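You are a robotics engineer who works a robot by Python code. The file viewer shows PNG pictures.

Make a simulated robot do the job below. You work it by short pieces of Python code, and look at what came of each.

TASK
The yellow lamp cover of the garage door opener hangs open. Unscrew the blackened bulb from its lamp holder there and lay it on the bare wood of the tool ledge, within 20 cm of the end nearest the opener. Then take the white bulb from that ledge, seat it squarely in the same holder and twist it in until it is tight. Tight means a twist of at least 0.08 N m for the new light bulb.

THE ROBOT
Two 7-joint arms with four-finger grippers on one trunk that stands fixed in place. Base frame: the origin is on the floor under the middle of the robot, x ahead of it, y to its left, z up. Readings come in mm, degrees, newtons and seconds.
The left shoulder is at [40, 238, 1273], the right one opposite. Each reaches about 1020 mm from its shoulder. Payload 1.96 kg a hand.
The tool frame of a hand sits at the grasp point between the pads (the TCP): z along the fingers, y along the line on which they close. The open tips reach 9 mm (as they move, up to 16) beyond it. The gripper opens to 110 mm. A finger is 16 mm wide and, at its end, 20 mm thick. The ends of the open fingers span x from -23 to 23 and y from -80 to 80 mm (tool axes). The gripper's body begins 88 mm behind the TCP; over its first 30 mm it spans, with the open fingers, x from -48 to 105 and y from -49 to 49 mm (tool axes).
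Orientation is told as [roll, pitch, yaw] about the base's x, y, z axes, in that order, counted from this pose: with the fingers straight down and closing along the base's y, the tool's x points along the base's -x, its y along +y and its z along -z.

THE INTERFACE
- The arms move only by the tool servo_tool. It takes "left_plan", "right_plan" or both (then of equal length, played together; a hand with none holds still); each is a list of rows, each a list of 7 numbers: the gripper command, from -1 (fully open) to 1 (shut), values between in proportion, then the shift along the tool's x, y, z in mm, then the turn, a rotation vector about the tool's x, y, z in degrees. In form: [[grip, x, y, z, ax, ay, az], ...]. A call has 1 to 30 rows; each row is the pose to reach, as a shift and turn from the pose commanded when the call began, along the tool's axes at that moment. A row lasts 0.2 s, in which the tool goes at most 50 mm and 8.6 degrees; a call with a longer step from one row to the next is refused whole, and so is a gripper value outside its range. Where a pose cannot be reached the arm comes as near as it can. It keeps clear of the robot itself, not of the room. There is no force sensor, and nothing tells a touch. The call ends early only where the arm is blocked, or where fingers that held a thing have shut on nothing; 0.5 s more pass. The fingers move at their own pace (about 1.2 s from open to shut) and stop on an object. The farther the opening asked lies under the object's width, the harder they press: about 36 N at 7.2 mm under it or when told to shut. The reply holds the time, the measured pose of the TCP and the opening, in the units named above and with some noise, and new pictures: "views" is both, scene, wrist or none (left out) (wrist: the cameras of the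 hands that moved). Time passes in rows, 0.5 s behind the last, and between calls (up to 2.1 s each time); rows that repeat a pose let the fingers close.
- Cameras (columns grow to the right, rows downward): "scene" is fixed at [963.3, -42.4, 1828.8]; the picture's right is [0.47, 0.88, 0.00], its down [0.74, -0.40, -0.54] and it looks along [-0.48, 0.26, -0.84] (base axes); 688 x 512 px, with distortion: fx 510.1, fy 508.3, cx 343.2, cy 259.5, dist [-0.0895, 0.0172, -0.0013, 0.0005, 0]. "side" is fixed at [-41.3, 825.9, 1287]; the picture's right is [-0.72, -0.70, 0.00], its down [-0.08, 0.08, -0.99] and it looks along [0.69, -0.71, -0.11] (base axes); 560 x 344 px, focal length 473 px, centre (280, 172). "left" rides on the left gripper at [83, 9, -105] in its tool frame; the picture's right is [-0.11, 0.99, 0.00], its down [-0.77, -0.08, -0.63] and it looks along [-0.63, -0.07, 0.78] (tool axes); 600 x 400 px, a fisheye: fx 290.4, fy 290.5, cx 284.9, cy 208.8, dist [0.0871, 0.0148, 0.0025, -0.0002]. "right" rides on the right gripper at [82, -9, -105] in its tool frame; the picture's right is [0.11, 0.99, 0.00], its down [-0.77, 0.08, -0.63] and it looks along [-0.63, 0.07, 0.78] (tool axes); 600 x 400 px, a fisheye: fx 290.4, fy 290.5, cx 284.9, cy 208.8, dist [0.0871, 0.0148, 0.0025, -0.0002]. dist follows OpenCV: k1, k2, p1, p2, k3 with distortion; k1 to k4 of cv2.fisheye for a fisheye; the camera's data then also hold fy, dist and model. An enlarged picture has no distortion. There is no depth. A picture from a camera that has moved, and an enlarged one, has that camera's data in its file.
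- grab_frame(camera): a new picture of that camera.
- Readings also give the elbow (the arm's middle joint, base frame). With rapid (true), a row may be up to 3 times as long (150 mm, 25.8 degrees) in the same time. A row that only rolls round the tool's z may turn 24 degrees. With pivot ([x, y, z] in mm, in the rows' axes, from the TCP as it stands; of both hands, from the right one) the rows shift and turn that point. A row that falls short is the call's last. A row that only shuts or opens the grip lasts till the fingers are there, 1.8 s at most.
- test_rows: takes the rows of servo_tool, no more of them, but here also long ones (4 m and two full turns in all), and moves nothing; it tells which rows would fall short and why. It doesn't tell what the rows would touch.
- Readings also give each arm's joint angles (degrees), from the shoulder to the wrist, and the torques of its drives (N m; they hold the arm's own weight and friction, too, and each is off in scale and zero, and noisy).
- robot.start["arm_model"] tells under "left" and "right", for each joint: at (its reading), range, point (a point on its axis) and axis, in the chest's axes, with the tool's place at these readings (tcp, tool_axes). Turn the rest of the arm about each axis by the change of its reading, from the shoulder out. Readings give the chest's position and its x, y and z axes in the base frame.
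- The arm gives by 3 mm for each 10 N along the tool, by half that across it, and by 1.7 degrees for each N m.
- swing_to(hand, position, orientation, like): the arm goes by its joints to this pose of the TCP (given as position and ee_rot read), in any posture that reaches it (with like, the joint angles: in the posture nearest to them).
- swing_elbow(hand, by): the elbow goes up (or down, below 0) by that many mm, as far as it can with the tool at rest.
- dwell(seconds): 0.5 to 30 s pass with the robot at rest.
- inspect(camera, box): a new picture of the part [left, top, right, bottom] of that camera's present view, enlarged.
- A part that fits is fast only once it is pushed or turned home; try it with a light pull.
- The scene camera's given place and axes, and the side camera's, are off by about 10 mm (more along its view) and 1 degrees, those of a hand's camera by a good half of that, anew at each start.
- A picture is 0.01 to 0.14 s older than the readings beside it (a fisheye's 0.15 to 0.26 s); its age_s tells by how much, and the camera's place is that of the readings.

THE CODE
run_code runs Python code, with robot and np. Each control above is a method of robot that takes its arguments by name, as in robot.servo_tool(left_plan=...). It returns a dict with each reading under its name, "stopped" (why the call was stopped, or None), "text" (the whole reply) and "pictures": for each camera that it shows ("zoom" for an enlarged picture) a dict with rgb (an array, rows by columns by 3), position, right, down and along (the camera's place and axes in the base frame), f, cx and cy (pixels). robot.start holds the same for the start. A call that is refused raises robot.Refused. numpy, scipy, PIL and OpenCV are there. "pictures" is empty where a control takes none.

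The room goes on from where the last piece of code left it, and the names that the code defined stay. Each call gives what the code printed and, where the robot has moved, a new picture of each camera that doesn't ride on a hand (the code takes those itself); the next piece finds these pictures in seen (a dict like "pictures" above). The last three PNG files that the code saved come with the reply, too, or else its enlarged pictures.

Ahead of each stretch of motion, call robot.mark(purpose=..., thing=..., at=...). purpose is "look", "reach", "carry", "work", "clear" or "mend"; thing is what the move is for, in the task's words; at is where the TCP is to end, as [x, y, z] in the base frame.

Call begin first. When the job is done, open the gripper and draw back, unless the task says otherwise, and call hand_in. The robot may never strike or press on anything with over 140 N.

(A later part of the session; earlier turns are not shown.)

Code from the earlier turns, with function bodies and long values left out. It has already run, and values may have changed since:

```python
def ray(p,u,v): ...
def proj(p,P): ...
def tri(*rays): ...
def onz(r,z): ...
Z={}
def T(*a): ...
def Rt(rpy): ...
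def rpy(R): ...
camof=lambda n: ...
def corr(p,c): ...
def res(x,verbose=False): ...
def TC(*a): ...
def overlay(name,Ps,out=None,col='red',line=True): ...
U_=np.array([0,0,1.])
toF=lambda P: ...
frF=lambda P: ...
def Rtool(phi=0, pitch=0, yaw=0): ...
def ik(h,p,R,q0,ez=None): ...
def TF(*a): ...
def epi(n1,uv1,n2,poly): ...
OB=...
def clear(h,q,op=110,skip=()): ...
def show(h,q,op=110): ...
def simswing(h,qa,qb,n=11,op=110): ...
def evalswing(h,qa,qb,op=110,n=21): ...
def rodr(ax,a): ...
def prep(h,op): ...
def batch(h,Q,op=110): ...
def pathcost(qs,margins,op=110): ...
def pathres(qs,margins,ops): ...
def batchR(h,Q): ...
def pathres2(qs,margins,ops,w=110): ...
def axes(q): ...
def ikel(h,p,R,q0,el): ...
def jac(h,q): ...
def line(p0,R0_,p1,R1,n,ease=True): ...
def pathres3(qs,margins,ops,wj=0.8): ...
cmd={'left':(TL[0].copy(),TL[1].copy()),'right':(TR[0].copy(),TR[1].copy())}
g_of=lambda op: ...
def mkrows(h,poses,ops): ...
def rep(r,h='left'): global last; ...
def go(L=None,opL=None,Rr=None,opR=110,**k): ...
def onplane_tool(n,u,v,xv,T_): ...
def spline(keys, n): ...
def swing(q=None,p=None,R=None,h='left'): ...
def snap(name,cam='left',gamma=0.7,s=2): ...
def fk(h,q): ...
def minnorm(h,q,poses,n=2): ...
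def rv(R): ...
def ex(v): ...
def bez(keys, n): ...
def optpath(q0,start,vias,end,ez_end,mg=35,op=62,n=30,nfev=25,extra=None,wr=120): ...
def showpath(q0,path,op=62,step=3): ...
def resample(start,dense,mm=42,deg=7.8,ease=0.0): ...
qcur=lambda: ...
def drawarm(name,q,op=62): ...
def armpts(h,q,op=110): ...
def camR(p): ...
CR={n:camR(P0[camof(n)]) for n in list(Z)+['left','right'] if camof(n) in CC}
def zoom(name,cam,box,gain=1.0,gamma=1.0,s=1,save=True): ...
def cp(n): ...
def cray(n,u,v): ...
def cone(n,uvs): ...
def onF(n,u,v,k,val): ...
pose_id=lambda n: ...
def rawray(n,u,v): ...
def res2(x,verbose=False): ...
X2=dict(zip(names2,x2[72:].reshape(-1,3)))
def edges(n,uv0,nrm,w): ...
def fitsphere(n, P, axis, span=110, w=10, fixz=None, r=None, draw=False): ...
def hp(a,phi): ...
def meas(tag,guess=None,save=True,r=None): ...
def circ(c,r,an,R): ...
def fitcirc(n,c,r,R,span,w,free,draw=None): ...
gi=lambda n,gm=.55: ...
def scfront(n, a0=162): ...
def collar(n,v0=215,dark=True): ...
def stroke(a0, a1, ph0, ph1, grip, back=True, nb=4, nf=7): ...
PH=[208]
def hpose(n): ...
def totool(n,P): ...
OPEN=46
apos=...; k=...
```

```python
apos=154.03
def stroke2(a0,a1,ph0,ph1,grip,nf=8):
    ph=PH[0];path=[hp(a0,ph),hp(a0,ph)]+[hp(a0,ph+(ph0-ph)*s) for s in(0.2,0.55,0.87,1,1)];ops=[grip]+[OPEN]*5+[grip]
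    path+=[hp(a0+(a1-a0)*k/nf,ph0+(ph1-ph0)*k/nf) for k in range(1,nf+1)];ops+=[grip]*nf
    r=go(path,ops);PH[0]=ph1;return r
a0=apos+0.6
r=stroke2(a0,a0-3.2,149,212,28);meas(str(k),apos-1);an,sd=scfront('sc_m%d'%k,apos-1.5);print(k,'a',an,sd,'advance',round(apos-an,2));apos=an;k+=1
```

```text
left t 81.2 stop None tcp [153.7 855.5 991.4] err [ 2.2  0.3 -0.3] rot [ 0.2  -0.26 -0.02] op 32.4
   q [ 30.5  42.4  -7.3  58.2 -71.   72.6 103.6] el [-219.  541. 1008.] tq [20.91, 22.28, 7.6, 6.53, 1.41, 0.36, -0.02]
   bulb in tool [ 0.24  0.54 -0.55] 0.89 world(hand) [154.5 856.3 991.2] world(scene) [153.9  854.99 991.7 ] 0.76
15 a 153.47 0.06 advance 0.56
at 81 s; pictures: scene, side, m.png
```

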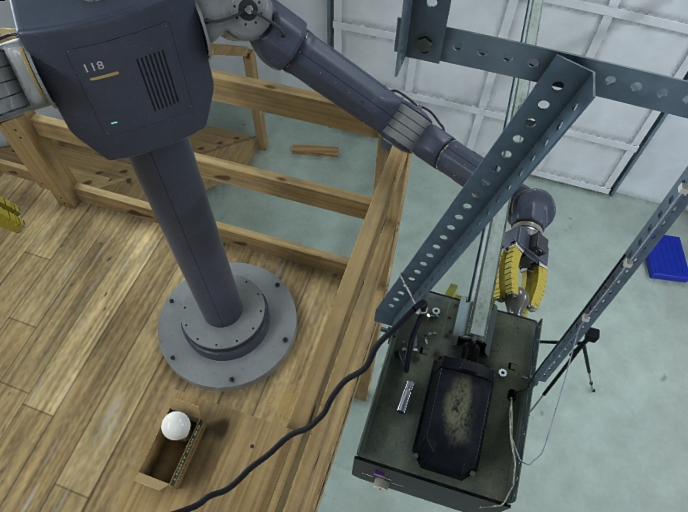

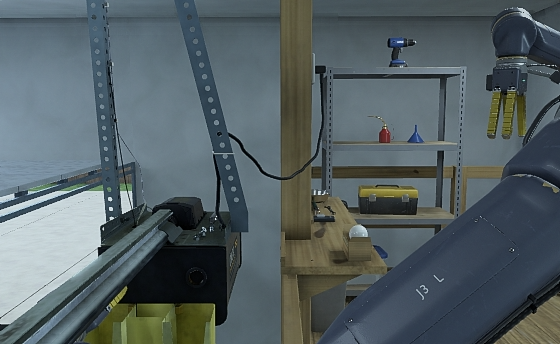

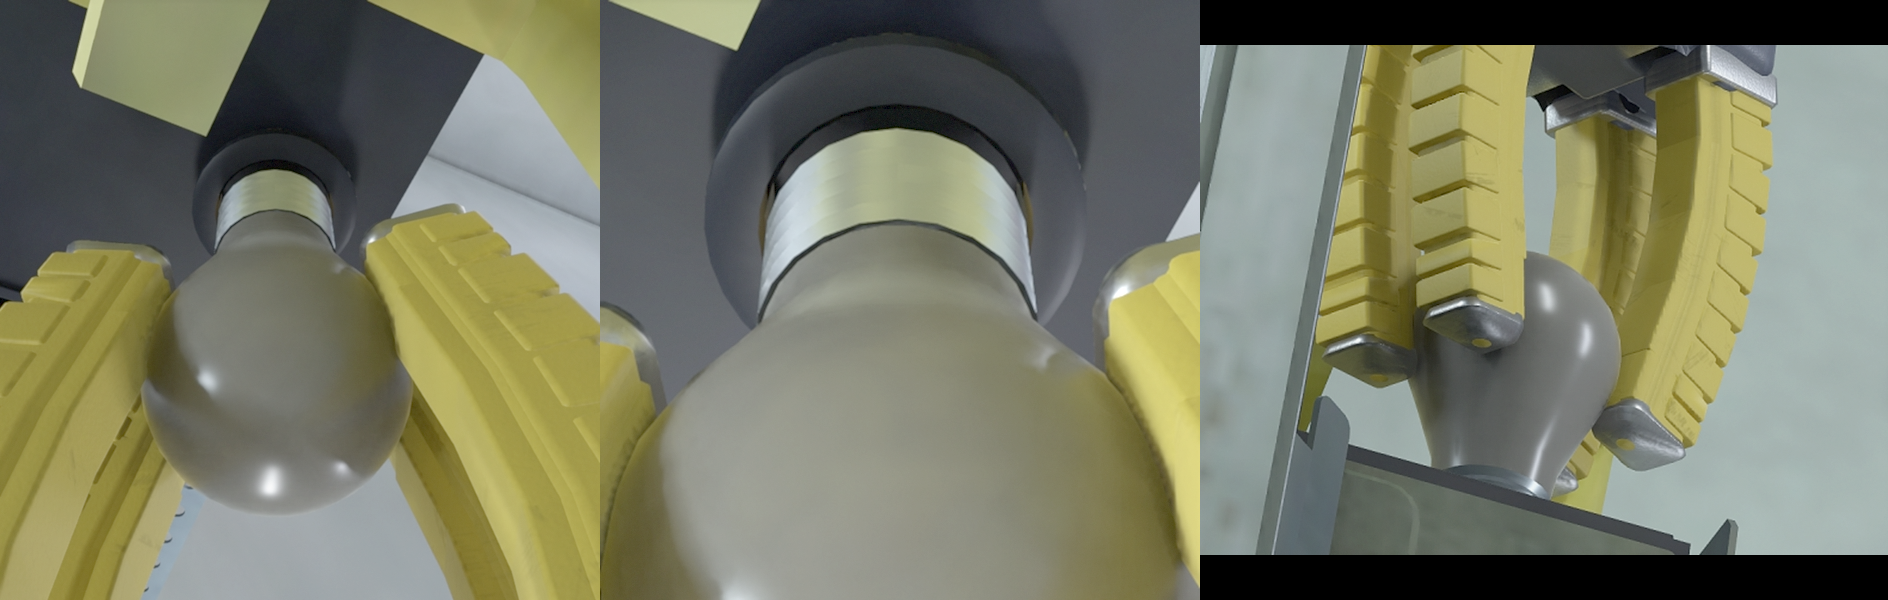

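```python
while k<19:
    a0=apos+0.6
    r=stroke2(a0,a0-3.2,149,212,28);meas(str(k),apos-1);an,sd=scfront('sc_m%d'%k,apos-1.5);print(k,'a',an,sd,'advance',round(apos-an,2))
    adv=apos-an;apos=an;k+=1
    if r['stopped'] or abs(adv-0.625)>0.13 or sd>0.12 or not 995<r['left_elbow'][2]<1025:break
```

```text
left t 85.7 stop None tcp [152.8 854.3 991.9] err [ 2.  -0.9  0.2] rot [-0.   -0.05 -0.28] op 32.4
   q [ 30.7  43.   -8.3  58.  -70.1  72.6 103.3] el [-218.  542. 1007.] tq [20.83, 22.88, 8.61, 5.96, 1.47, 0.07, -0.01]
   bulb in tool [ 0.55  0.56 -0.38] 0.94 world(hand) [153.9 854.1 991.4] world(scene) [152.89 855.3  991.7 ] 0.6
16 a 152.82 0.05 advance 0.65
left t 90.4 stop None tcp [151.4 854.8 990.9] err [ 1.1 -0.4 -0.8] rot [ 0.   -0.16  0.05] op 32.6
   q [ 30.4  42.7  -7.3  58.  -70.8  73.  103.4] el [-220.  543. 1004.] tq [22.25, 21.24, 7.01, 7.74, 1.53, 0.02, 0.04]
   bulb in tool [ 0.42  0.51 -0.45] 0.85 world(hand) [149.8 856.7 990.5] world(scene) [150.43 855.51 991.7 ] 0.76
17 a 150.27 0.09 advance 2.55
at 90 s; pictures: scene, side, m.png
```

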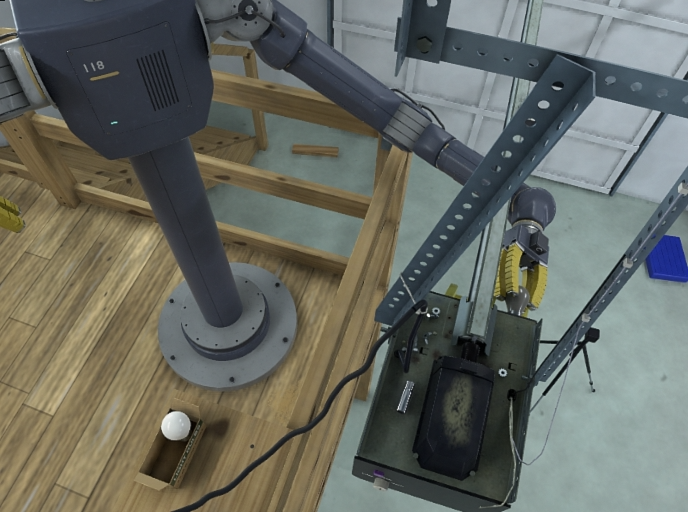

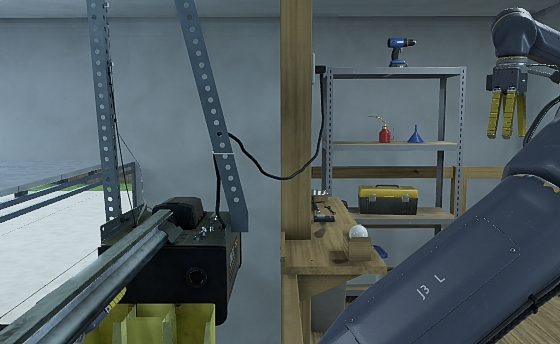

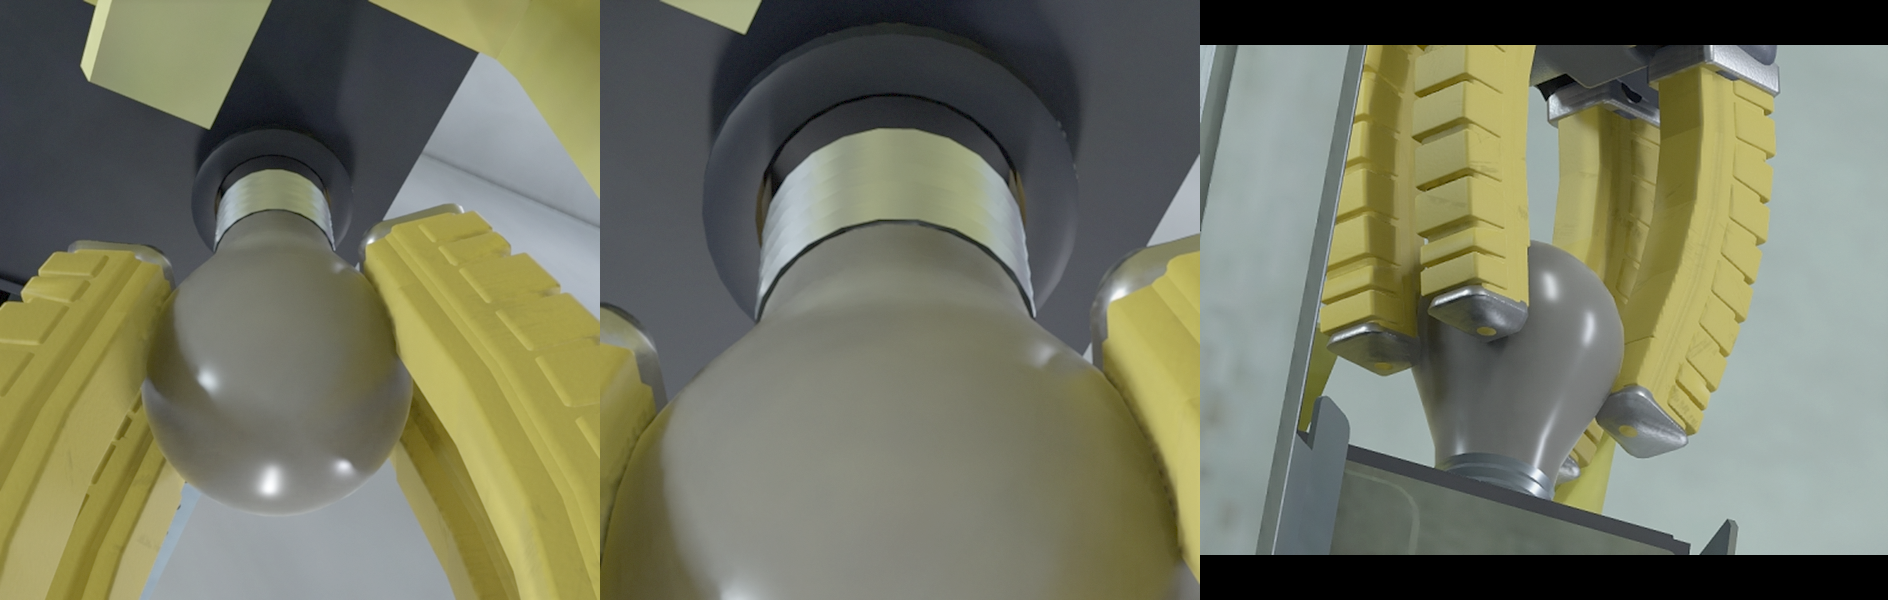

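```python
LZ=919.5
pplace=frF([570,458,LZ+25.2]);Rplace=Rtool(180,11)
end=(pplace+frF([-6,0,22]),Rplace)
st=hp(132,205)
q_st=minnorm('left',qcur(),line(*cmd['left'],*st,3))[-1]
vias=[(frF([100,820,985]),Rtool(190,0,-5)),(frF([90,680,1000]),Rtool(180,-5,-20)),(frF([170,520,1070]),Rtool(180,-10,-25)),(frF([380,450,1070]),Rtool(180,0,-10)),(frF([530,455,1010]),Rtool(180,8,0))]
mg3=np.r_[np.linspace(16,30,8),np.full(18,32),np.linspace(30,18,4)]
keys3=optpath(q_st,st,vias,end,None,mg3,op=40)
dense3=bez(keys3,120);part=resample(st,dense3,mm=42,ease=0.3);print(len(part))
Q=showpath(q_st,part,op=40,step=2);show('left',Q[-1],40)
WB=np.array([569.7,349.3,981.1])
print('pick');pp=bez([(pplace,Rplace),(frF([530,455,1000]),Rtool(180,25)),(frF([545,380,1075]),Rtool(180,70)),(frF(WB+[0,0,50]),Rtool(180,90))],12)
Q2=showpath(Q[-1],[(pplace,Rplace)]+pp,op=55,step=2);show('left',Q2[-1],55)
```

```text
cost 13688.546464924693
33
[ 29.  45.  -6.  59. -72.  77.  86.] tcp [127. 848. 989.] z [ 1. -0. -0.] x [-0.  -0.3 -1. ] el [-237.  539. 1010.] [(10, 'fing', 'cover'), (13, 'fore2', 'rail')]
[ 28.  45.  -7.  58. -73.  82.  73.] tcp [118. 835. 985.] z [ 1.  -0.1 -0. ] x [-0.  -0.1 -1. ] el [-243.  540. 1013.] [(13, 'fing', 'cover'), (14, 'fore2', 'rail')]
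[ 28.  47.  -9.  56. -73.  92.  56.] tcp [103. 809. 982.] z [ 1.  -0.2 -0. ] x [ 0.   0.1 -1. ] el [-248.  542. 1018.] [(14, 'body', 'rail'), (16, 'fore2', 'rail')]
[ 30.  48. -15.  53. -75. 108.  41.] tcp [ 84. 769. 979.] z [ 0.9 -0.4  0. ] x [ 0.1  0.1 -1. ] el [-250.  549. 1029.] [(18, 'body', 'rail'), (18, 'fore2', 'rail')]
[ 32.  49. -23.  52. -78. 125.  29.] tcp [ 68. 719. 978.] z [ 0.8 -0.6  0.1] x [ 0.2  0.1 -1. ] el [-249.  554. 1034.] [(20, 'body', 'rail'), (24, 'fore2', 'rail')]
[ 30.  49. -28.  58. -79. 136.  25.] tcp [ 63. 657. 980.] z [ 0.6 -0.8  0.1] x [ 0.2 -0.1 -1. ] el [-252.  548. 1028.] [(27, 'fing', 'cover'), (29, 'body', 'rail')]
[ 25.  48. -27.  73. -75. 129.  40.] tcp [ 86. 581. 989.] z [ 0.5 -0.9  0.2] x [ 0.1 -0.1 -1. ] el [-262.  530. 1008.] [(28, 'fing', 'cover'), (30, 'elbow', 'railing')]
[ 21.  46. -23.  88. -73. 111.  63.] tcp [ 132.  515. 1002.] z [ 0.5 -0.9  0.1] x [-0.1 -0.1 -1. ] el [-262.  512.  987.] [(9, 'elbow', 'railing'), (19, 'j6', 'rail')]
[ 20.  43. -21. 104. -77.  90.  90.] tcp [ 191.  459. 1017.] z [ 0.6 -0.8 -0.1] x [-0.2 -0.1 -1. ] el [-254.  500.  971.] [(0, 'elbow', 'railing'), (15, 'cam', 'railing')]
[ 19.  41. -21. 117. -90.  70. 116.] tcp [ 239.  427. 1030.] z [ 0.7 -0.6 -0.2] x [-0.3 -0.  -1. ] el [-247.  492.  961.] [(8, 'elbow', 'railing'), (11, 'upper', 'railing')]
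[  17.   39.  -23.  126. -111.   58.  138.] tcp [ 270.  418. 1037.] z [ 0.9 -0.4 -0.2] x [-0.3  0.  -1. ] el [-242.  480.  948.] [(3, 'upper', 'railing'), (5, 'fore1', 'railing')]
[  15.   33.  -23.  131. -136.   54.  153.] tcp [ 301.  422. 1037.] z [ 1.  -0.2 -0.2] x [-0.2  0.1 -1. ] el [-217.  443.  913.] [(6, 'elbow', 'railing'), (12, 'fore1', 'railing')]
[  12.   20.  -23.  125. -152.   48.  155.] tcp [ 359.  433. 1025.] z [ 1.  -0.  -0.1] x [-0.1  0.1 -1. ] el [-160.  380.  871.] [(47, 'fore1', 'railing'), (48, 'elbow', 'railing')]
[  15.   13.  -26.  114. -149.   38.  152.] tcp [ 425.  441. 1007.] z [ 1.  0. -0.] x [-0.  0. -1.] el [-105.  359.  863.] [(39, 'cam', 'railing'), (60, 'j6', 'railing')]
[  21.    9.  -29.  102. -145.   33.  150.] tcp [486. 448. 989.] z [ 1.  0. -0.] x [-0.  0. -1.] el [-55. 366. 873.] [(34, 'cam', 'railing'), (39, 'fing', 'carton')]
[  27.    6.  -31.   93. -147.   36.  150.] tcp [541. 455. 973.] z [ 1.   0.  -0.1] x [-0.1 -0.  -1. ] el [ -5. 377. 893.] [(27, 'cam', 'railing'), (28, 'fing', 'lip')]
len 855.0 minclear -1.0
[  30.    4.  -32.   89. -151.   41.  151.] tcp [564. 458. 967.] wr [ 340.  458. 1010.] el [ 20. 383. 906.] [(21, 'fing', 'ledge'), (23, 'cam', 'railing'), (24, 'fing', 'lip')]
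pick
[  31.    4.  -32.   90. -156.   47.  153.] tcp [561. 456. 959.] z [ 1.   0.  -0.3] x [-0.3 -0.  -1. ] el [ 22. 386. 908.] [(13, 'fing', 'ledge'), (23, 'fing', 'carton')]
[  37.    6.  -36.   96. -167.   68.  159.] tcp [550. 444. 988.] z [ 0.9  0.  -0.4] x [-0.4 -0.  -0.9] el [ 38. 417. 934.] [(15, 'fing', 'carton'), (20, 'elbow', 'railing')]
[  47.    6.  -43.   97. -173.   90.  162.] tcp [ 545.  425. 1014.] z [ 0.8  0.  -0.7] x [-0.7 -0.  -0.8] el [ 75. 457. 990.] [(-8, 'wrist', 'cord'), (-3, 'body', 'cord')]
[  59.    4.  -51.   91. -172.  108.  162.] tcp [ 547.  402. 1034.] z [ 0.6 -0.  -0.8] x [-0.8 -0.  -0.6] el [ 124.  479. 1062.] [(-1, 'body', 'cord'), (0, 'fing', 'cord')]
[  69.   -1.  -58.   80. -168.  120.  159.] tcp [ 554.  379. 1044.] z [ 0.3 -0.  -0.9] x [-0.9 -0.  -0.3] el [ 174.  470. 1129.] [(22, 'body', 'cord'), (22, 'fing', 'cord')]
[  76.   -8.  -64.   64. -163.  128.  153.] tcp [ 564.  358. 1040.] z [ 0.1  0.  -1. ] x [-1.  -0.  -0.1] el [ 217.  436. 1179.] [(23, 'fore2', 'cord'), (39, 'fing', 'carton')]
len 177.0 minclear -13.0
[  78.  -12.  -67.   55. -162.  130.  149.] tcp [ 570.  349. 1031.] wr [ 570.  349. 1259.] el [ 236.  412. 1195.] [(27, 'fore2', 'cord'), (37, 'fing', 'carton'), (52, 'body', 'cord')]
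at 90 s; pictures: none, as the robot has not moved
```

```python
del OB['cord'];OB['cord1']=([400,575,1130],[540,660,1260]);OB['cord2']=([520,520,1115],[600,595,1160]);OB['cord3']=([590,445,1115],[720,535,1200]);OB['cord4']=([680,420,1170],[760,470,1500])
res_=[]
for ya,vias in((-10,[(frF([95,830,975]),Rtool(190,-3,-5)),(frF([60,700,975]),Rtool(150,-10,-25)),(frF([110,540,1040]),Rtool(100,-15,-35)),(frF([300,470,1080]),Rtool(45,0,-25)),(frF([520,462,1020]),Rtool(5,10,-12))]),
               (-10,[(frF([90,840,970]),Rtool(200,0,0)),(frF([30,720,930]),Rtool(170,5,-10)),(frF([50,600,960]),Rtool(110,15,-15)),(frF([280,500,1040]),Rtool(50,25,-20)),(frF([520,462,1020]),Rtool(5,15,-12))])):
    Rplace=Rtool(0,11,ya);end=(pplace+frF([-6,0,22]),Rplace)
    ks=optpath(q_st,st,vias,end,None,mg3,op=40,extra=lambda path,Q:0.3*np.maximum(0,-125-Q[:,4]))
    dn=bez(ks,120);part=resample(st,dn,mm=42,ease=0.2);print(len(part))
    Q=showpath(q_st,part,op=40,step=3);show('left',Q[-1],40);res_.append((ks,dn))
    print('pick');pp=bez([(pplace,Rplace),(frF([515,455,990]),Rtool(0,15,ya)),(frF([510,370,1075]),Rtool(0,60,ya)),(frF(WB+[0,0,50]),Rtool(0,90))],12)
    Q2=showpath(Q[-1],[(pplace,Rplace)]+pp,op=55,step=3);show('left',Q2[-1],55)
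```

```text
cost 7976.333439813913
41
[ 36.  43. -12.  45. -72.  97.  67.] tcp [130. 832. 988.] z [ 1.  -0.2  0.1] x [ 0.  -0.2 -1. ] el [-200.  558. 1025.] [(10, 'fing', 'cover'), (25, 'fing', 'opener')]
[ 43.  42. -23.  32. -79. 122.  34.] tcp [119. 796. 984.] z [ 0.9 -0.4  0.1] x [ 0.1 -0.  -1. ] el [-171.  577. 1050.] [(16, 'fing', 'cover'), (17, 'fore2', 'rail')]
[ 36.  47. -25.  47. -80. 129.  14.] tcp [ 83. 725. 977.] z [ 0.8 -0.6  0.1] x [ 0.3  0.2 -0.9] el [-222.  561. 1036.] [(22, 'body', 'rail'), (24, 'fing', 'cover')]
[ 16.  53. -16.  72. -74. 123.   5.] tcp [ 30. 620. 974.] z [ 0.7 -0.7  0.1] x [ 0.5  0.3 -0.8] el [-317.  512. 1017.] [(27, 'elbow', 'post'), (34, 'j6', 'rail')]
[ 13.  54. -19.  83. -78. 129. -17.] tcp [ 14. 543. 978.] z [ 0.5 -0.9  0.1] x [ 0.7  0.3 -0.6] el [-333.  505. 1019.] [(24, 'fing', 'railing'), (27, 'j6', 'rail')]
[ 17.  54. -25.  93. -87. 134. -35.] tcp [ 19. 487. 982.] z [ 0.2 -1.  -0. ] x [ 0.9  0.2 -0.3] el [-319.  517. 1024.] [(27, 'fing', 'railing'), (27, 'j6', 'rail')]
[ 22.  53. -29. 104. -95. 132. -44.] tcp [ 40. 436. 984.] z [ 0.1 -1.  -0.2] x [ 1.   0.1 -0. ] el [-295.  528. 1023.] [(33, 'elbow', 'post'), (33, 'j6', 'rail')]
[  24.   48.  -29.  116. -104.  122.  -44.] tcp [ 82. 383. 980.] z [ 0.1 -0.9 -0.5] x [ 1.  -0.1  0.3] el [-263.  526. 1003.] [(25, 'elbow', 'railing'), (28, 'elbow', 'post')]
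[  19.   40.  -25.  127. -116.  106.  -37.] tcp [153. 336. 963.] z [ 0.3 -0.7 -0.6] x [ 0.8 -0.   0.5] el [-238.  485.  952.] [(4, 'upper', 'railing'), (6, 'fore1', 'railing')]
[  10.   29.  -23.  131. -131.   89.  -31.] tcp [237. 315. 946.] z [ 0.7 -0.6 -0.5] x [0.7 0.1 0.7] el [-215.  407.  891.] [(20, 'elbow', 'railing'), (30, 'fore1', 'railing')]
[   7.   15.  -21.  124. -140.   72.  -34.] tcp [334. 337. 944.] z [ 0.9 -0.3 -0.3] x [0.4 0.2 0.9] el [-159.  329.  851.] [(73, 'j6', 'railing'), (84, 'fore2', 'railing')]
[  15.    9.  -19.  109. -133.   63.  -45.] tcp [420. 402. 966.] z [ 0.9 -0.3 -0.2] x [0.2 0.2 1. ] el [-85. 344. 859.] [(30, 'fing', 'ledge'), (41, 'j6', 'railing')]
[  27.    6.  -20.   93. -128.   58.  -56.] tcp [504. 457. 981.] z [ 1.  -0.2 -0.1] x [0.2 0.1 1. ] el [ -9. 380. 893.] [(26, 'fore1', 'railing'), (26, 'fore2', 'railing')]
len 1063.0 minclear -2.0
[  31.    1.  -23.   84. -135.   53.  -56.] tcp [564. 458. 967.] wr [ 344.  497. 1010.] el [ 39. 371. 909.] [(17, 'fing', 'lip'), (21, 'fing', 'ledge'), (24, 'body', 'lip')]
pick
[  31.    3.  -25.   90. -144.   59.  -48.] tcp [547. 450. 970.] z [ 0.9 -0.2 -0.3] x [ 0.3 -0.   1. ] el [ 28. 382. 909.] [(19, 'fing', 'carton'), (24, 'fing', 'ledge')]
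[  40.    6.  -34.   99. -163.   84.  -32.] tcp [ 528.  422. 1010.] z [ 0.8 -0.1 -0.5] x [ 0.5 -0.1  0.8] el [ 49. 434. 952.] [(9, 'fing', 'carton'), (32, 'elbow', 'railing')]
[  58.    4.  -49.   93. -169.  111.  -26.] tcp [ 531.  386. 1038.] z [ 0.5 -0.1 -0.8] x [ 0.8 -0.1  0.5] el [ 120.  478. 1055.] [(33, 'fing', 'carton'), (54, 'cam', 'cord3')]
[  73.   -6.  -62.   69. -166.  128.  -29.] tcp [ 556.  356. 1039.] z [ 0.1 -0.  -1. ] x [ 1.  -0.   0.1] el [ 207.  444. 1162.] [(39, 'fing', 'carton'), (42, 'body', 'cord3')]
len 193.0 minclear -1.0
[  77.  -12.  -65.   55. -164.  131.  -32.] tcp [ 570.  349. 1031.] wr [ 570.  349. 1259.] el [ 237.  409. 1191.] [(37, 'fing', 'carton'), (47, 'body', 'cord3'), (47, 'fing', 'cord3')]
cost 2890.9125922935687
34
[ 36.  45. -14.  42. -72. 104.  66.] tcp [ 95. 830. 991.] z [ 1.  -0.3  0.1] x [ 0.  -0.3 -1. ] el [-216.  563. 1037.] [(15, 'fing', 'cover'), (17, 'fore2', 'rail')]
[ 25.  51. -15.  52. -73. 111.  49.] tcp [ 32. 763. 950.] z [ 0.9 -0.4 -0. ] x [-0.  -0.1 -1. ] el [-284.  538. 1030.] [(31, 'fing', 'cover'), (33, 'fore2', 'rail')]
[ -4.  55.   2.  81. -69.  85.  51.] tcp [ -6. 680. 907.] z [ 0.9 -0.3 -0.2] x [-0.1  0.2 -1. ] el [-393.  461. 1021.] [(26, 'fore1', 'post'), (31, 'elbow', 'post')]
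[-13.  54.   9. 100. -75.  69.  50.] tcp [ 27. 624. 928.] z [ 0.9 -0.2 -0.3] x [-0.1  0.6 -0.8] el [-419.  429. 1016.] [(33, 'fing', 'railing'), (35, 'fore1', 'post')]
[ -7.  54.   2. 112. -86.  62.  47.] tcp [ 91. 584. 962.] z [ 0.9 -0.3 -0.4] x [ 0.   0.8 -0.5] el [-399.  449. 1015.] [(29, 'elbow', 'post'), (32, 'fing', 'railing')]
[   8.   55.  -12.  119. -102.   59.   48.] tcp [164. 545. 985.] z [ 0.9 -0.3 -0.4] x [ 0.2  1.  -0.2] el [-351.  492. 1018.] [(28, 'elbow', 'post'), (39, 'elbow', 'back')]
[  24.   50.  -28.  123. -121.   64.   45.] tcp [241. 509. 998.] z [ 0.8 -0.2 -0.5] x [0.3 0.9 0.1] el [-273.  530. 1014.] [(31, 'elbow', 'post'), (36, 'elbow', 'railing')]
[  37.   42.  -41.  120. -134.   67.   35.] tcp [ 324.  477. 1004.] z [ 0.8 -0.2 -0.6] x [0.5 0.7 0.4] el [-181.  552. 1013.] [(31, 'cam', 'strut'), (35, 'elbow', 'railing')]
[  45.   33.  -50.  111. -135.   62.   17.] tcp [ 412.  456. 1002.] z [ 0.8 -0.2 -0.5] x [0.6 0.5 0.7] el [ -98.  554. 1017.] [(40, 'elbow', 'railing'), (44, 'cam', 'cord1')]
[  48.   25.  -55.   97. -128.   49.   -6.] tcp [496. 449. 989.] z [ 0.9 -0.3 -0.4] x [0.5 0.2 0.8] el [ -35.  538. 1013.] [(28, 'j6', 'strut'), (29, 'fing', 'ledge')]
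[  45.   19.  -55.   87. -124.   31.  -22.] tcp [553. 455. 972.] z [ 0.9 -0.2 -0.3] x [0.3 0.  1. ] el [ -5. 505. 987.] [(11, 'elbow', 'railing'), (23, 'fing', 'ledge')]
len 902.0 minclear 11.0
[  44.   17.  -54.   84. -124.   25.  -25.] tcp [564. 458. 967.] wr [ 344.  497. 1010.] el [  0. 492. 976.] [(17, 'fing', 'lip'), (21, 'fing', 'ledge'), (21, 'fore1', 'railing')]
pick
[  44.   18.  -53.   90. -135.   35.  -18.] tcp [547. 450. 970.] z [ 0.9 -0.2 -0.3] x [ 0.3 -0.   1. ] el [ -9. 497. 977.] [(18, 'elbow', 'railing'), (19, 'fing', 'carton')]
[  53.   19.  -58.   99. -149.   63.   -7.] tcp [ 528.  422. 1010.] z [ 0.8 -0.1 -0.5] x [ 0.5 -0.1  0.8] el [  20.  531. 1033.] [(9, 'fing', 'carton'), (55, 'elbow', 'railing')]
[  71.   12.  -69.   93. -147.   91.   -5.] tcp [ 531.  386. 1038.] z [ 0.5 -0.1 -0.8] x [ 0.8 -0.1  0.5] el [ 104.  539. 1139.] [(33, 'fing', 'carton'), (54, 'cam', 'cord3')]
[  83.   -3.  -80.   69. -138.  110.  -13.] tcp [ 556.  356. 1039.] z [ 0.1 -0.  -1. ] x [ 1.  -0.   0.1] el [ 201.  471. 1226.] [(39, 'fing', 'carton'), (42, 'body', 'cord3')]
len 193.0 minclear -1.0
[  86.  -10.  -84.   55. -135.  114.  -19.] tcp [ 570.  349. 1031.] wr [ 570.  349. 1259.] el [ 234.  428. 1243.] [(37, 'fing', 'carton'), (47, 'body', 'cord3'), (47, 'fing', 'cord3')]
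at 90 s; pictures: none, as the robot has not moved
```

```python
pplace=frF([570,452,LZ+25.2]);ya=-12
Rplace=Rtool(0,11,ya);end=(pplace+frF([-8,1,24]),Rtool(0,14,ya))
ks0=res_[1][0];d0=bez(ks0,120)
vias=[(frF([85,840,985]),Rtool(195,-2,-8)),(frF([-10,720,905]),Rtool(180,10,-18)),(frF([30,620,925]),Rtool(140,22,-14)),(frF([190,530,1000]),Rtool(100,30,-16)),(frF([370,460,1030]),Rtool(50,38,-16)),(frF([520,455,1000]),Rtool(10,25,-14))]
mg3=np.r_[np.linspace(16,30,8),np.full(18,36),np.linspace(30,18,4)]
def ext(path,Q):
    return np.r_[0.3*np.maximum(0,-135-Q[:,4]),0.7*max(0,1035-fk('left',Q[-1])[2][3][2])]
keys3=optpath(q_st,st,vias,end,None,mg3,op=40,extra=ext,nfev=35,wr=150)
dense3=bez(keys3,120);part=resample(st,dense3,mm=42,ease=0.15);print(len(part))
Q=showpath(q_st,part,op=40,step=2);show('left',Q[-1],40);show('left',minnorm('left',Q[-1],[(pplace,Rplace)])[-1],40)
```

```text
cost 3170.7349217981264
32
[ 34.  45. -10.  48. -71.  94.  76.] tcp [107. 840. 995.] z [ 1.  -0.2  0.1] x [-0.  -0.3 -0.9] el [-224.  556. 1028.] [(15, 'fing', 'cover'), (15, 'fing', 'rail')]
[ 28.  49. -12.  52. -71. 104.  61.] tcp [ 66. 792. 978.] z [ 0.9 -0.3  0. ] x [-0.  -0.2 -1. ] el [-261.  544. 1027.] [(17, 'body', 'rail'), (22, 'fing', 'cover')]
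[ 12.  52.  -5.  68. -69.  97.  58.] tcp [ 31. 732. 952.] z [ 0.9 -0.4 -0. ] x [-0.1 -0.  -1. ] el [-328.  504. 1014.] [(23, 'elbow', 'post'), (27, 'j6', 'rail')]
[ -5.  53.   5.  86. -69.  83.  57.] tcp [ 13. 664. 929.] z [ 0.9 -0.3 -0.2] x [-0.1  0.2 -1. ] el [-392.  451. 1010.] [(21, 'fore1', 'post'), (22, 'j6', 'rail')]
[-12.  53.   9. 100. -75.  70.  59.] tcp [ 34. 622. 936.] z [ 0.9 -0.3 -0.3] x [-0.1  0.4 -0.9] el [-414.  429. 1011.] [(32, 'elbow', 'back'), (32, 'fore1', 'post')]
[ -9.  54.   5. 110. -84.  61.  63.] tcp [ 77. 601. 959.] z [ 0.9 -0.2 -0.3] x [-0.1  0.7 -0.7] el [-407.  441. 1016.] [(33, 'elbow', 'post'), (35, 'elbow', 'back')]
[ -1.  56.  -3. 117. -96.  55.  67.] tcp [125. 582. 980.] z [ 0.9 -0.2 -0.4] x [-0.1  0.8 -0.5] el [-386.  469. 1023.] [(33, 'elbow', 'post'), (42, 'elbow', 'back')]
[   8.   56.  -13.  122. -111.   55.   70.] tcp [168. 560. 992.] z [ 0.9 -0.1 -0.5] x [-0.   0.9 -0.3] el [-355.  497. 1026.] [(37, 'elbow', 'post'), (48, 'fing', 'railing')]
[  17.   54.  -22.  125. -124.   58.   67.] tcp [209. 536. 997.] z [ 0.9 -0.1 -0.5] x [ 0.1  1.  -0.1] el [-316.  517. 1022.] [(32, 'elbow', 'post'), (46, 'elbow', 'railing')]
[  24.   50.  -30.  126. -132.   59.   60.] tcp [ 248.  515. 1000.] z [ 0.9 -0.1 -0.5] x [0.2 1.  0.2] el [-276.  531. 1016.] [(30, 'elbow', 'post'), (38, 'elbow', 'railing')]
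[  30.   47.  -37.  124. -137.   58.   50.] tcp [ 288.  499. 1003.] z [ 0.9 -0.1 -0.5] x [0.3 0.9 0.4] el [-237.  541. 1012.] [(33, 'elbow', 'railing'), (49, 'elbow', 'post')]
[  35.   43.  -43.  121. -138.   55.   38.] tcp [ 332.  486. 1004.] z [ 0.9 -0.1 -0.5] x [0.4 0.7 0.6] el [-197.  547. 1009.] [(31, 'elbow', 'railing'), (32, 'cam', 'strut')]
[  40.   38.  -49.  114. -138.   49.   26.] tcp [ 385.  477. 1000.] z [ 0.9 -0.2 -0.4] x [0.4 0.5 0.7] el [-150.  551. 1008.] [(31, 'elbow', 'railing'), (48, 'cam', 'strut')]
[  45.   32.  -55.  106. -135.   42.   13.] tcp [447. 469. 991.] z [ 0.9 -0.2 -0.4] x [0.4 0.3 0.8] el [ -96.  549. 1010.] [(32, 'elbow', 'railing'), (35, 'fing', 'ledge')]
[  48.   26.  -61.   95. -131.   32.   -0.] tcp [509. 462. 980.] z [ 0.9 -0.2 -0.3] x [0.3 0.1 0.9] el [ -43.  541. 1014.] [(26, 'fing', 'ledge'), (30, 'fing', 'lip')]
[  52.   21.  -66.   85. -124.   20.  -13.] tcp [562. 453. 969.] z [ 0.9 -0.2 -0.2] x [ 0.2 -0.1  1. ] el [   2.  531. 1022.] [(20, 'fing', 'ledge'), (23, 'fing', 'lip')]
len 857.0 minclear 13.0
[  52.   21.  -66.   85. -124.   20.  -13.] tcp [562. 453. 969.] wr [ 346.  499. 1024.] el [   2.  531. 1022.] [(20, 'fing', 'ledge'), (23, 'fing', 'lip'), (28, 'body', 'lip')]
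[  53.   20.  -72.   80. -111.   10.  -19.] tcp [570. 452. 945.] wr [351. 498. 988.] el [   9.  529. 1024.] [(-1, 'fing', 'ledge'), (16, 'body', 'ledge'), (18, 'body', 'railing')]
at 90 s; pictures: none, as the robot has not moved
```

```python
robot.mark(purpose='carry',thing='blackened bulb',at=pplace.tolist())
first=[hp(147,211.5),hp(141,209),st]+part[:14]
Q=minnorm('left',qcur(),first);print(batch('left',Q[2:],40)[1].min(1).round())
print(robot.test_rows(left_plan=mkrows('left',first,28))['text'])
go(first,28);print('pred',Q[-1],toF(fk('left',Q[-1])[2][3]))
snap('l_f');CR['l_f']=camR(Z['l_f'])
zoom('l_f2','left',[190,90,400,290],gamma=0.6)
```

```text
[ 8. 13. 15. 17. 17. 19. 24. 20. 21. 26. 32. 34. 32. 31. 34.]
every row is in reach
left t 94.2 stop None tcp [127.9 583.3 982.1] err [3.  1.  1.9] rot [ 0.19 -0.22  0.02] op 32.5
   q [ -0.8  55.5  -2.9 117.1 -96.7  55.6  67.5] el [-385.  471. 1020.] tq [11.97, 20.85, 9.89, 5.22, 0.7, -0.89, -0.02]
pred [ -1.497  55.905  -2.748 117.142 -96.279  55.222  67.447] [-385.765  469.303 1023.344]
at 94 s; pictures: scene, side, l_f.png, l_f2.png
```

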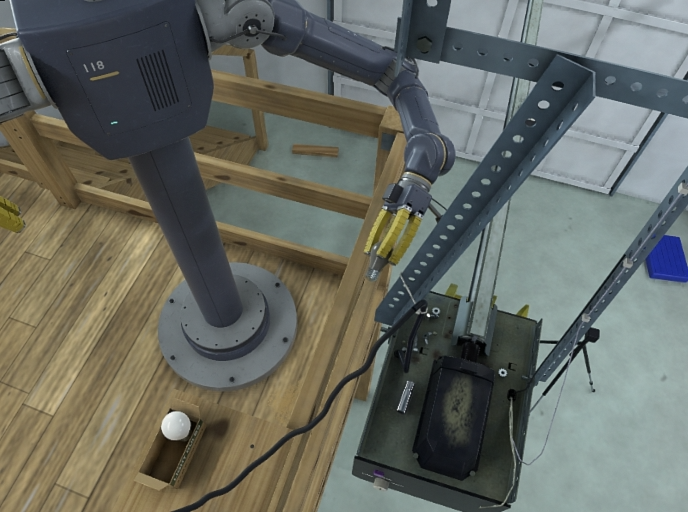

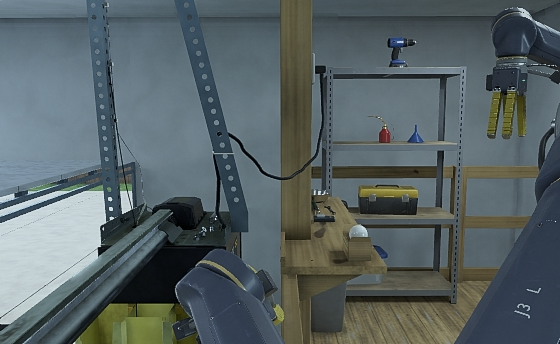

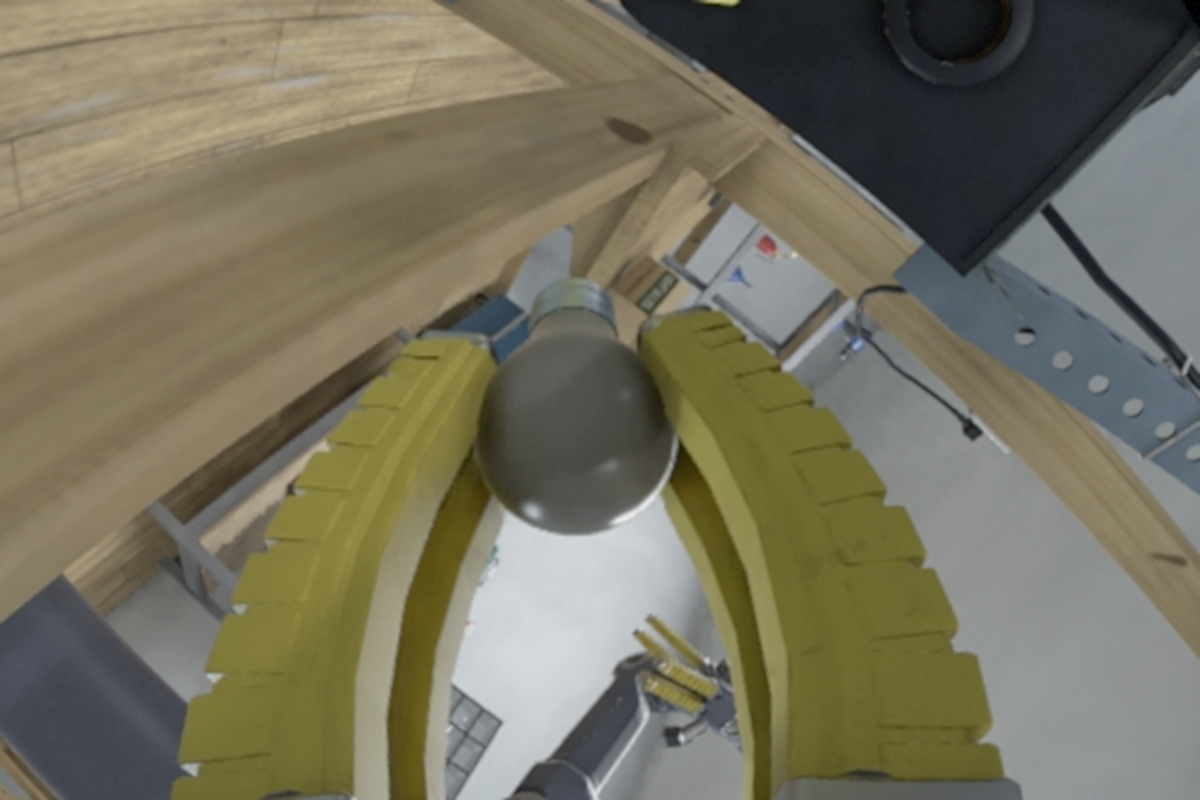

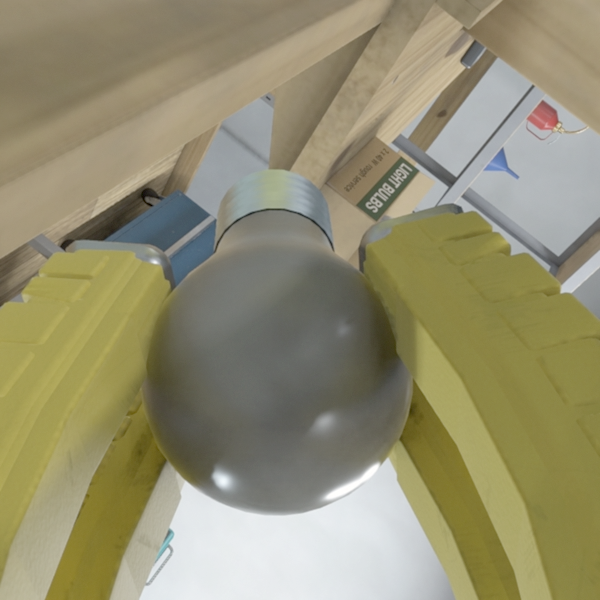

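```python
ya=-14;Rplace=Rtool(0,11,ya);end=(pplace+frF([-8,2,24]),Rtool(0,14,ya))
vias=[part[17],part[22],part[27]]
mg4=np.r_[np.full(25,34),np.linspace(32,18,5)]
keys4=optpath(qcur(),cmd['left'],vias,end,None,mg4,op=40,extra=ext,nfev=30,wr=150)
dense4=bez(keys4,120);part4=resample(cmd['left'],dense4,mm=42,deg=8.2,ease=0.15);print(len(part4))
Q=showpath(qcur(),part4,op=40,step=2);show('left',minnorm('left',Q[-1],[(pplace,Rplace)])[-1],40)
t=robot.test_rows(left_plan=mkrows('left',part4,28))['text'];print(t)
if batch('left',Q,40)[1].min()>17 and t.startswith('every'):
    go(part4,28);print('pred',Q[-1],toF(fk('left',Q[-1])[2][3]))
    snap('l_g');CR['l_g']=camR(Z['l_g'])
    zoom('l_g2','left',[190,90,400,290],gamma=0.6,save=False)
    zoom('sc_g','scene',[150,380,320,500],gamma=0.7)
    zoom('r_g','right',[300,220,400,300],gamma=0.7)
```

```text
cost 1005.879813985332
18
[   8.   56.  -12.  121. -108.   56.   69.] tcp [165. 563. 991.] z [ 0.9 -0.2 -0.5] x [-0.   0.9 -0.4] el [-355.  497. 1028.] [(38, 'elbow', 'post'), (48, 'fing', 'railing')]
[  17.   54.  -21.  124. -119.   59.   66.] tcp [204. 541. 999.] z [ 0.8 -0.1 -0.5] x [ 0.1  1.  -0.2] el [-318.  518. 1025.] [(35, 'elbow', 'post'), (49, 'elbow', 'railing')]
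[  24.   51.  -29.  125. -127.   61.   60.] tcp [ 242.  519. 1005.] z [ 0.8 -0.1 -0.5] x [0.2 1.  0.1] el [-279.  533. 1020.] [(33, 'elbow', 'post'), (42, 'cam', 'opener')]
[  30.   47.  -36.  124. -133.   60.   50.] tcp [ 283.  498. 1008.] z [ 0.8 -0.1 -0.5] x [0.3 0.9 0.3] el [-238.  543. 1015.] [(37, 'elbow', 'railing'), (51, 'elbow', 'post')]
[  36.   43.  -43.  121. -137.   58.   39.] tcp [ 330.  481. 1008.] z [ 0.9 -0.2 -0.5] x [0.4 0.7 0.5] el [-193.  550. 1012.] [(33, 'cam', 'strut'), (34, 'elbow', 'railing')]
[  41.   38.  -49.  115. -137.   53.   26.] tcp [ 386.  469. 1004.] z [ 0.9 -0.2 -0.4] x [0.5 0.6 0.7] el [-143.  552. 1011.] [(33, 'elbow', 'railing'), (50, 'cam', 'cord1')]
[  45.   32.  -55.  106. -135.   45.   12.] tcp [447. 463. 997.] z [ 0.9 -0.2 -0.4] x [0.4 0.3 0.8] el [ -91.  550. 1012.] [(34, 'elbow', 'railing'), (39, 'fing', 'ledge')]
[  49.   26.  -60.   95. -128.   34.   -3.] tcp [508. 458. 985.] z [ 0.9 -0.2 -0.3] x [0.4 0.1 0.9] el [ -42.  542. 1016.] [(31, 'fing', 'ledge'), (32, 'j6', 'strut')]
[  52.   21.  -67.   84. -113.   20.  -23.] tcp [562. 454. 969.] z [ 0.9 -0.2 -0.2] x [ 0.2 -0.1  1. ] el [   3.  533. 1026.] [(20, 'fing', 'ledge'), (21, 'fing', 'lip')]
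len 447.0 minclear 20.0
[ 52.  20. -69.  79. -95.  13. -39.] tcp [570. 452. 945.] wr [353. 506. 988.] el [  10.  525. 1018.] [(0, 'fing', 'ledge'), (14, 'body', 'ledge'), (15, 'body', 'lip')]
every row is in reach
left t 98.2 stop None tcp [561.9 454.1 970.2] err [-0.1  0.1  1.5] rot [ 0.16 -0.14 -0.02] op 32.5
   q [  52.2   21.   -65.8   83.8 -113.1   21.2  -24. ] el [   4.  530. 1026.] tq [28.65, 0.54, 10.72, 6.51, 0.23, -1.49, -0.02]
pred [  52.473   21.173  -66.689   83.812 -113.363   20.406  -22.714] [   3.406  533.036 1025.796]
at 98 s; pictures: scene, side, l_g.png, sc_g.png, r_g.png
```

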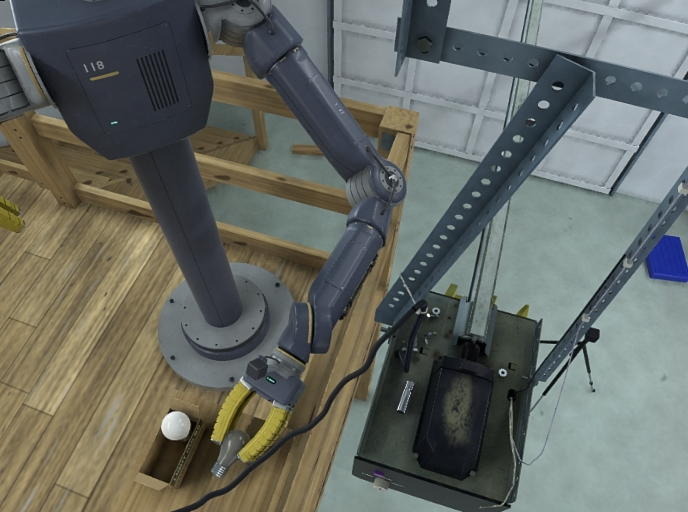

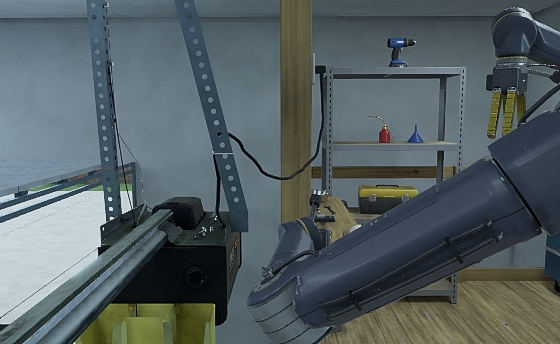

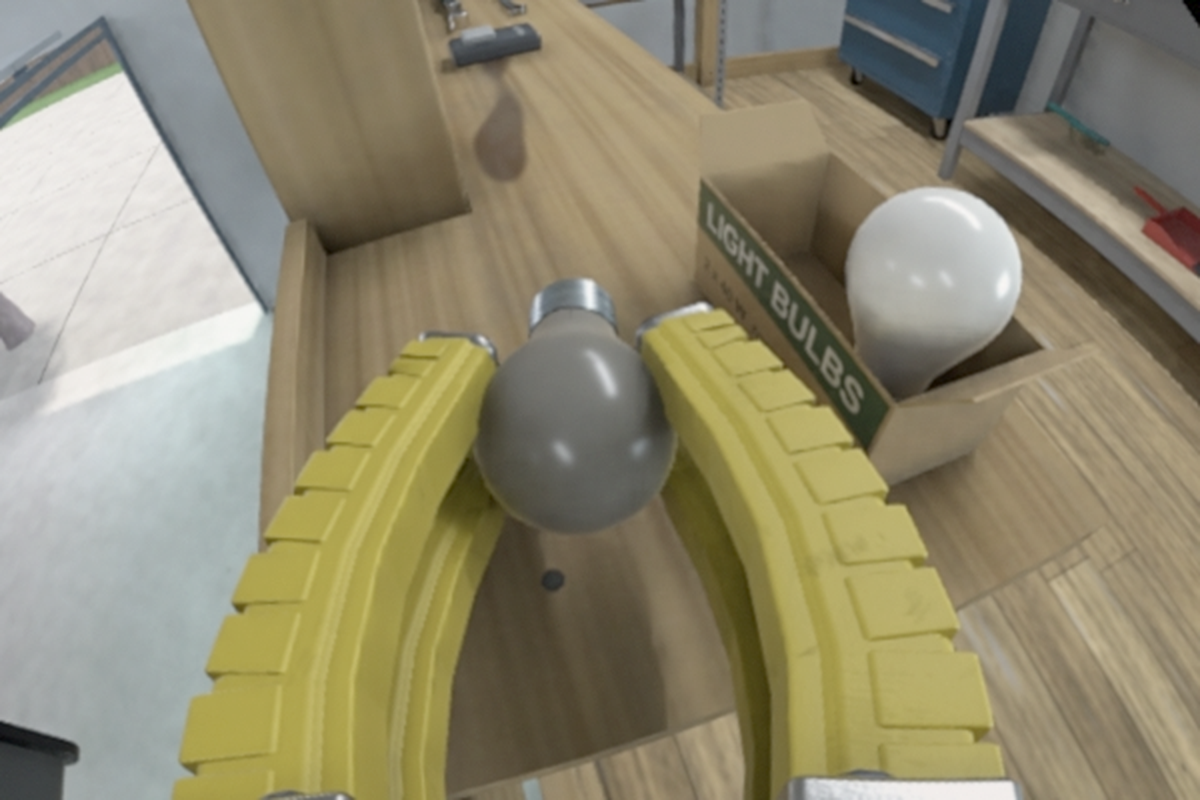

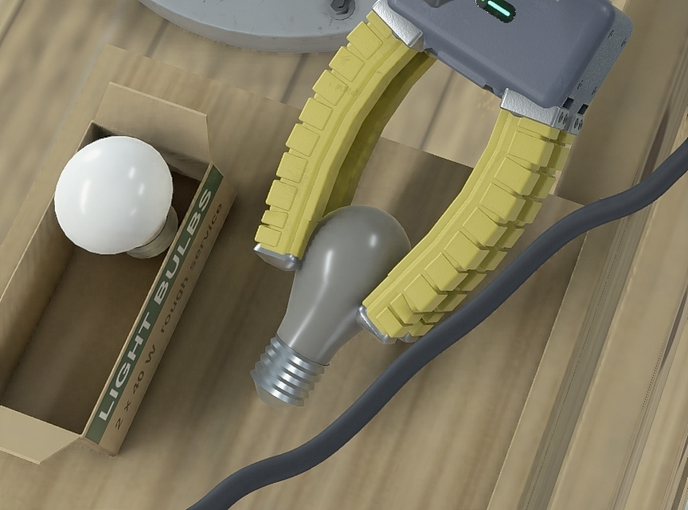

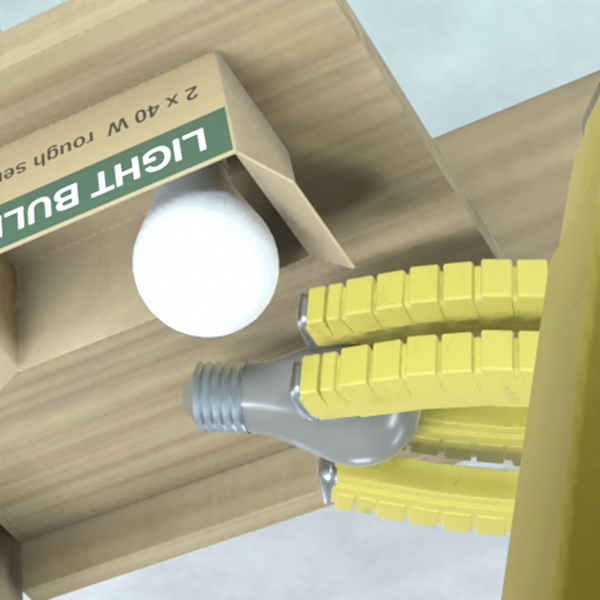

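```python
print('cam-implied tcp',toF(hpose('l_g')[0]),'cmd',toF(cmd['left'][0]))
print('nail',TF(('l_g',552.5/2-.25,580/2-.25),('sc_ledge',439,247.5),('sd_ledge',171,230)),onF('l_g',552.5/2-.25,580/2-.25,2,LZ))
print('post',onF('l_g',471/2-.25,211/2-.25,2,LZ),toF(X2['post']),'corner',onF('l_g',1113/2,522/2,2,LZ),toF(X2['lcorner']))
print('lip base',onF('l_g',327/2,253/2,2,LZ),'lip top',onF('l_g',305/2,220/2,0,750.7))
zoom('l_g3','left',[410,80,530,200],gamma=1.0)
P,g=fitsphere('l_g3',frF(WB),-U_,span=95,w=14,draw=True);print('white (hand)',toF(P),g)
P,g=fitsphere('sc_g',frF(WB),-U_,span=130,w=8,fixz=WB[2]);print('white (scene)',toF(P),g)
P,g=fitsphere('r_g',frF(WB),-U_,span=100,w=20,fixz=WB[2]);print('white (right)',toF(P),g)
P,g=fitsphere('l_g2',hpose('l_g2')[0],cmd['left'][1][:,2],w=10);print('old in tool',totool('l_g2',P),g)
print('old tip',TF(('sc_g',272,401),('r_g',183,397)))
```

```text
cam-implied tcp [561.856 455.363 969.11 ] cmd [562.  454.  968.7]
nail (array([549.7, 470.3, 919.6]), [0.4, 0.5, 0.1]) [549.6 470.6 919.5]
post [752.  461.4 919.5] [750.744 460.874 919.276] corner [499.5 292.2 919.5] [500.015 290.689 917.8  ]
lip base [752.3 539.4 919.5] lip top [750.7 541.8 942.3]
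white (hand) [569.644 350.975 980.439] 1.0
white (scene) [570.93  352.879 990.667] 0.9838709677419355
white (right) [567.636 347.434 985.345] 1.0
old in tool [ 1.783  0.64  -1.603] 0.8387096774193549
old tip (array([619.9, 441.3, 956.9]), [0.4, 0.4])
at 98 s; pictures: l_g3.png
```

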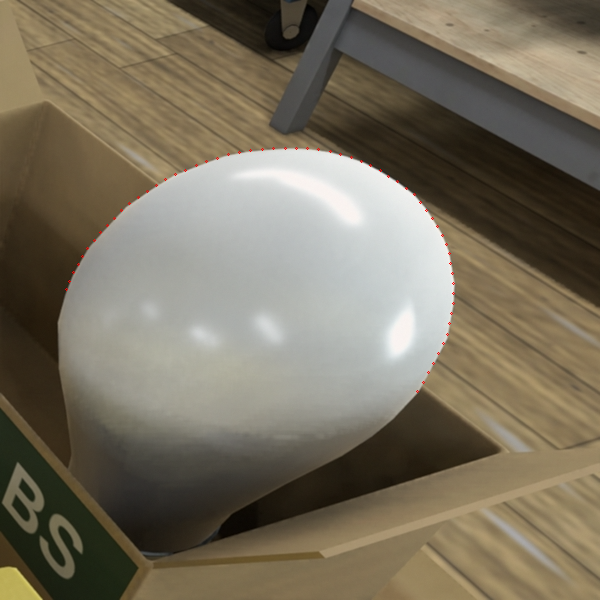

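```python
pplace=frF([570,452,LZ+25.6]);Rplace=Rtool(0,13,ya)
p0,Rc=cmd['left'];path=[(p0+(pplace-p0)*s,Rtool(0,14-s,ya)) for s in(0.3,0.62,0.85,0.96,1)]
go(path,28)
robot.mark(purpose='clear',thing='blackened bulb',at=(pplace+frF([-35,8,45])).tolist())
go([cmd['left']]*2,[40,57])
zoom('l_h','left',[190,90,400,290],gamma=0.7)
zoom('sc_h','scene',[150,380,320,500],gamma=0.7)
P,g=fitsphere('l_h',hpose('l_h')[0],cmd['left'][1][:,2],w=14);print('old in tool',totool('l_h',P),toF(P),g)
```

```text
left t 99.3 stop None tcp [569.5 451.8 944.7] err [-0.5 -0.2 -0.4] rot [-0.04  0.01 -0.09] op 32.5
   q [  51.3   19.5  -67.3   79.9 -104.4   17.4  -31.9] el [  10.  523. 1014.] tq [27.86, 0.38, 9.49, 6.12, 0.35, -1.26, -0.04]
left t 100.6 stop None tcp [569.5 451.7 944.7] err [-0.5 -0.3 -0.4] rot [-0.04  0.01 -0.09] op 58.6
   q [  51.2   19.5  -67.3   80.  -104.4   17.4  -31.9] el [  11.  522. 1015.] tq [28.51, 0.31, 9.72, 6.14, 0.27, -1.29, -0.09]
old in tool [-2.185 -0.402 -1.629] [567.651 451.519 943.013] 0.9838709677419355
at 101 s; pictures: scene, side, l_h.png, sc_h.png
```

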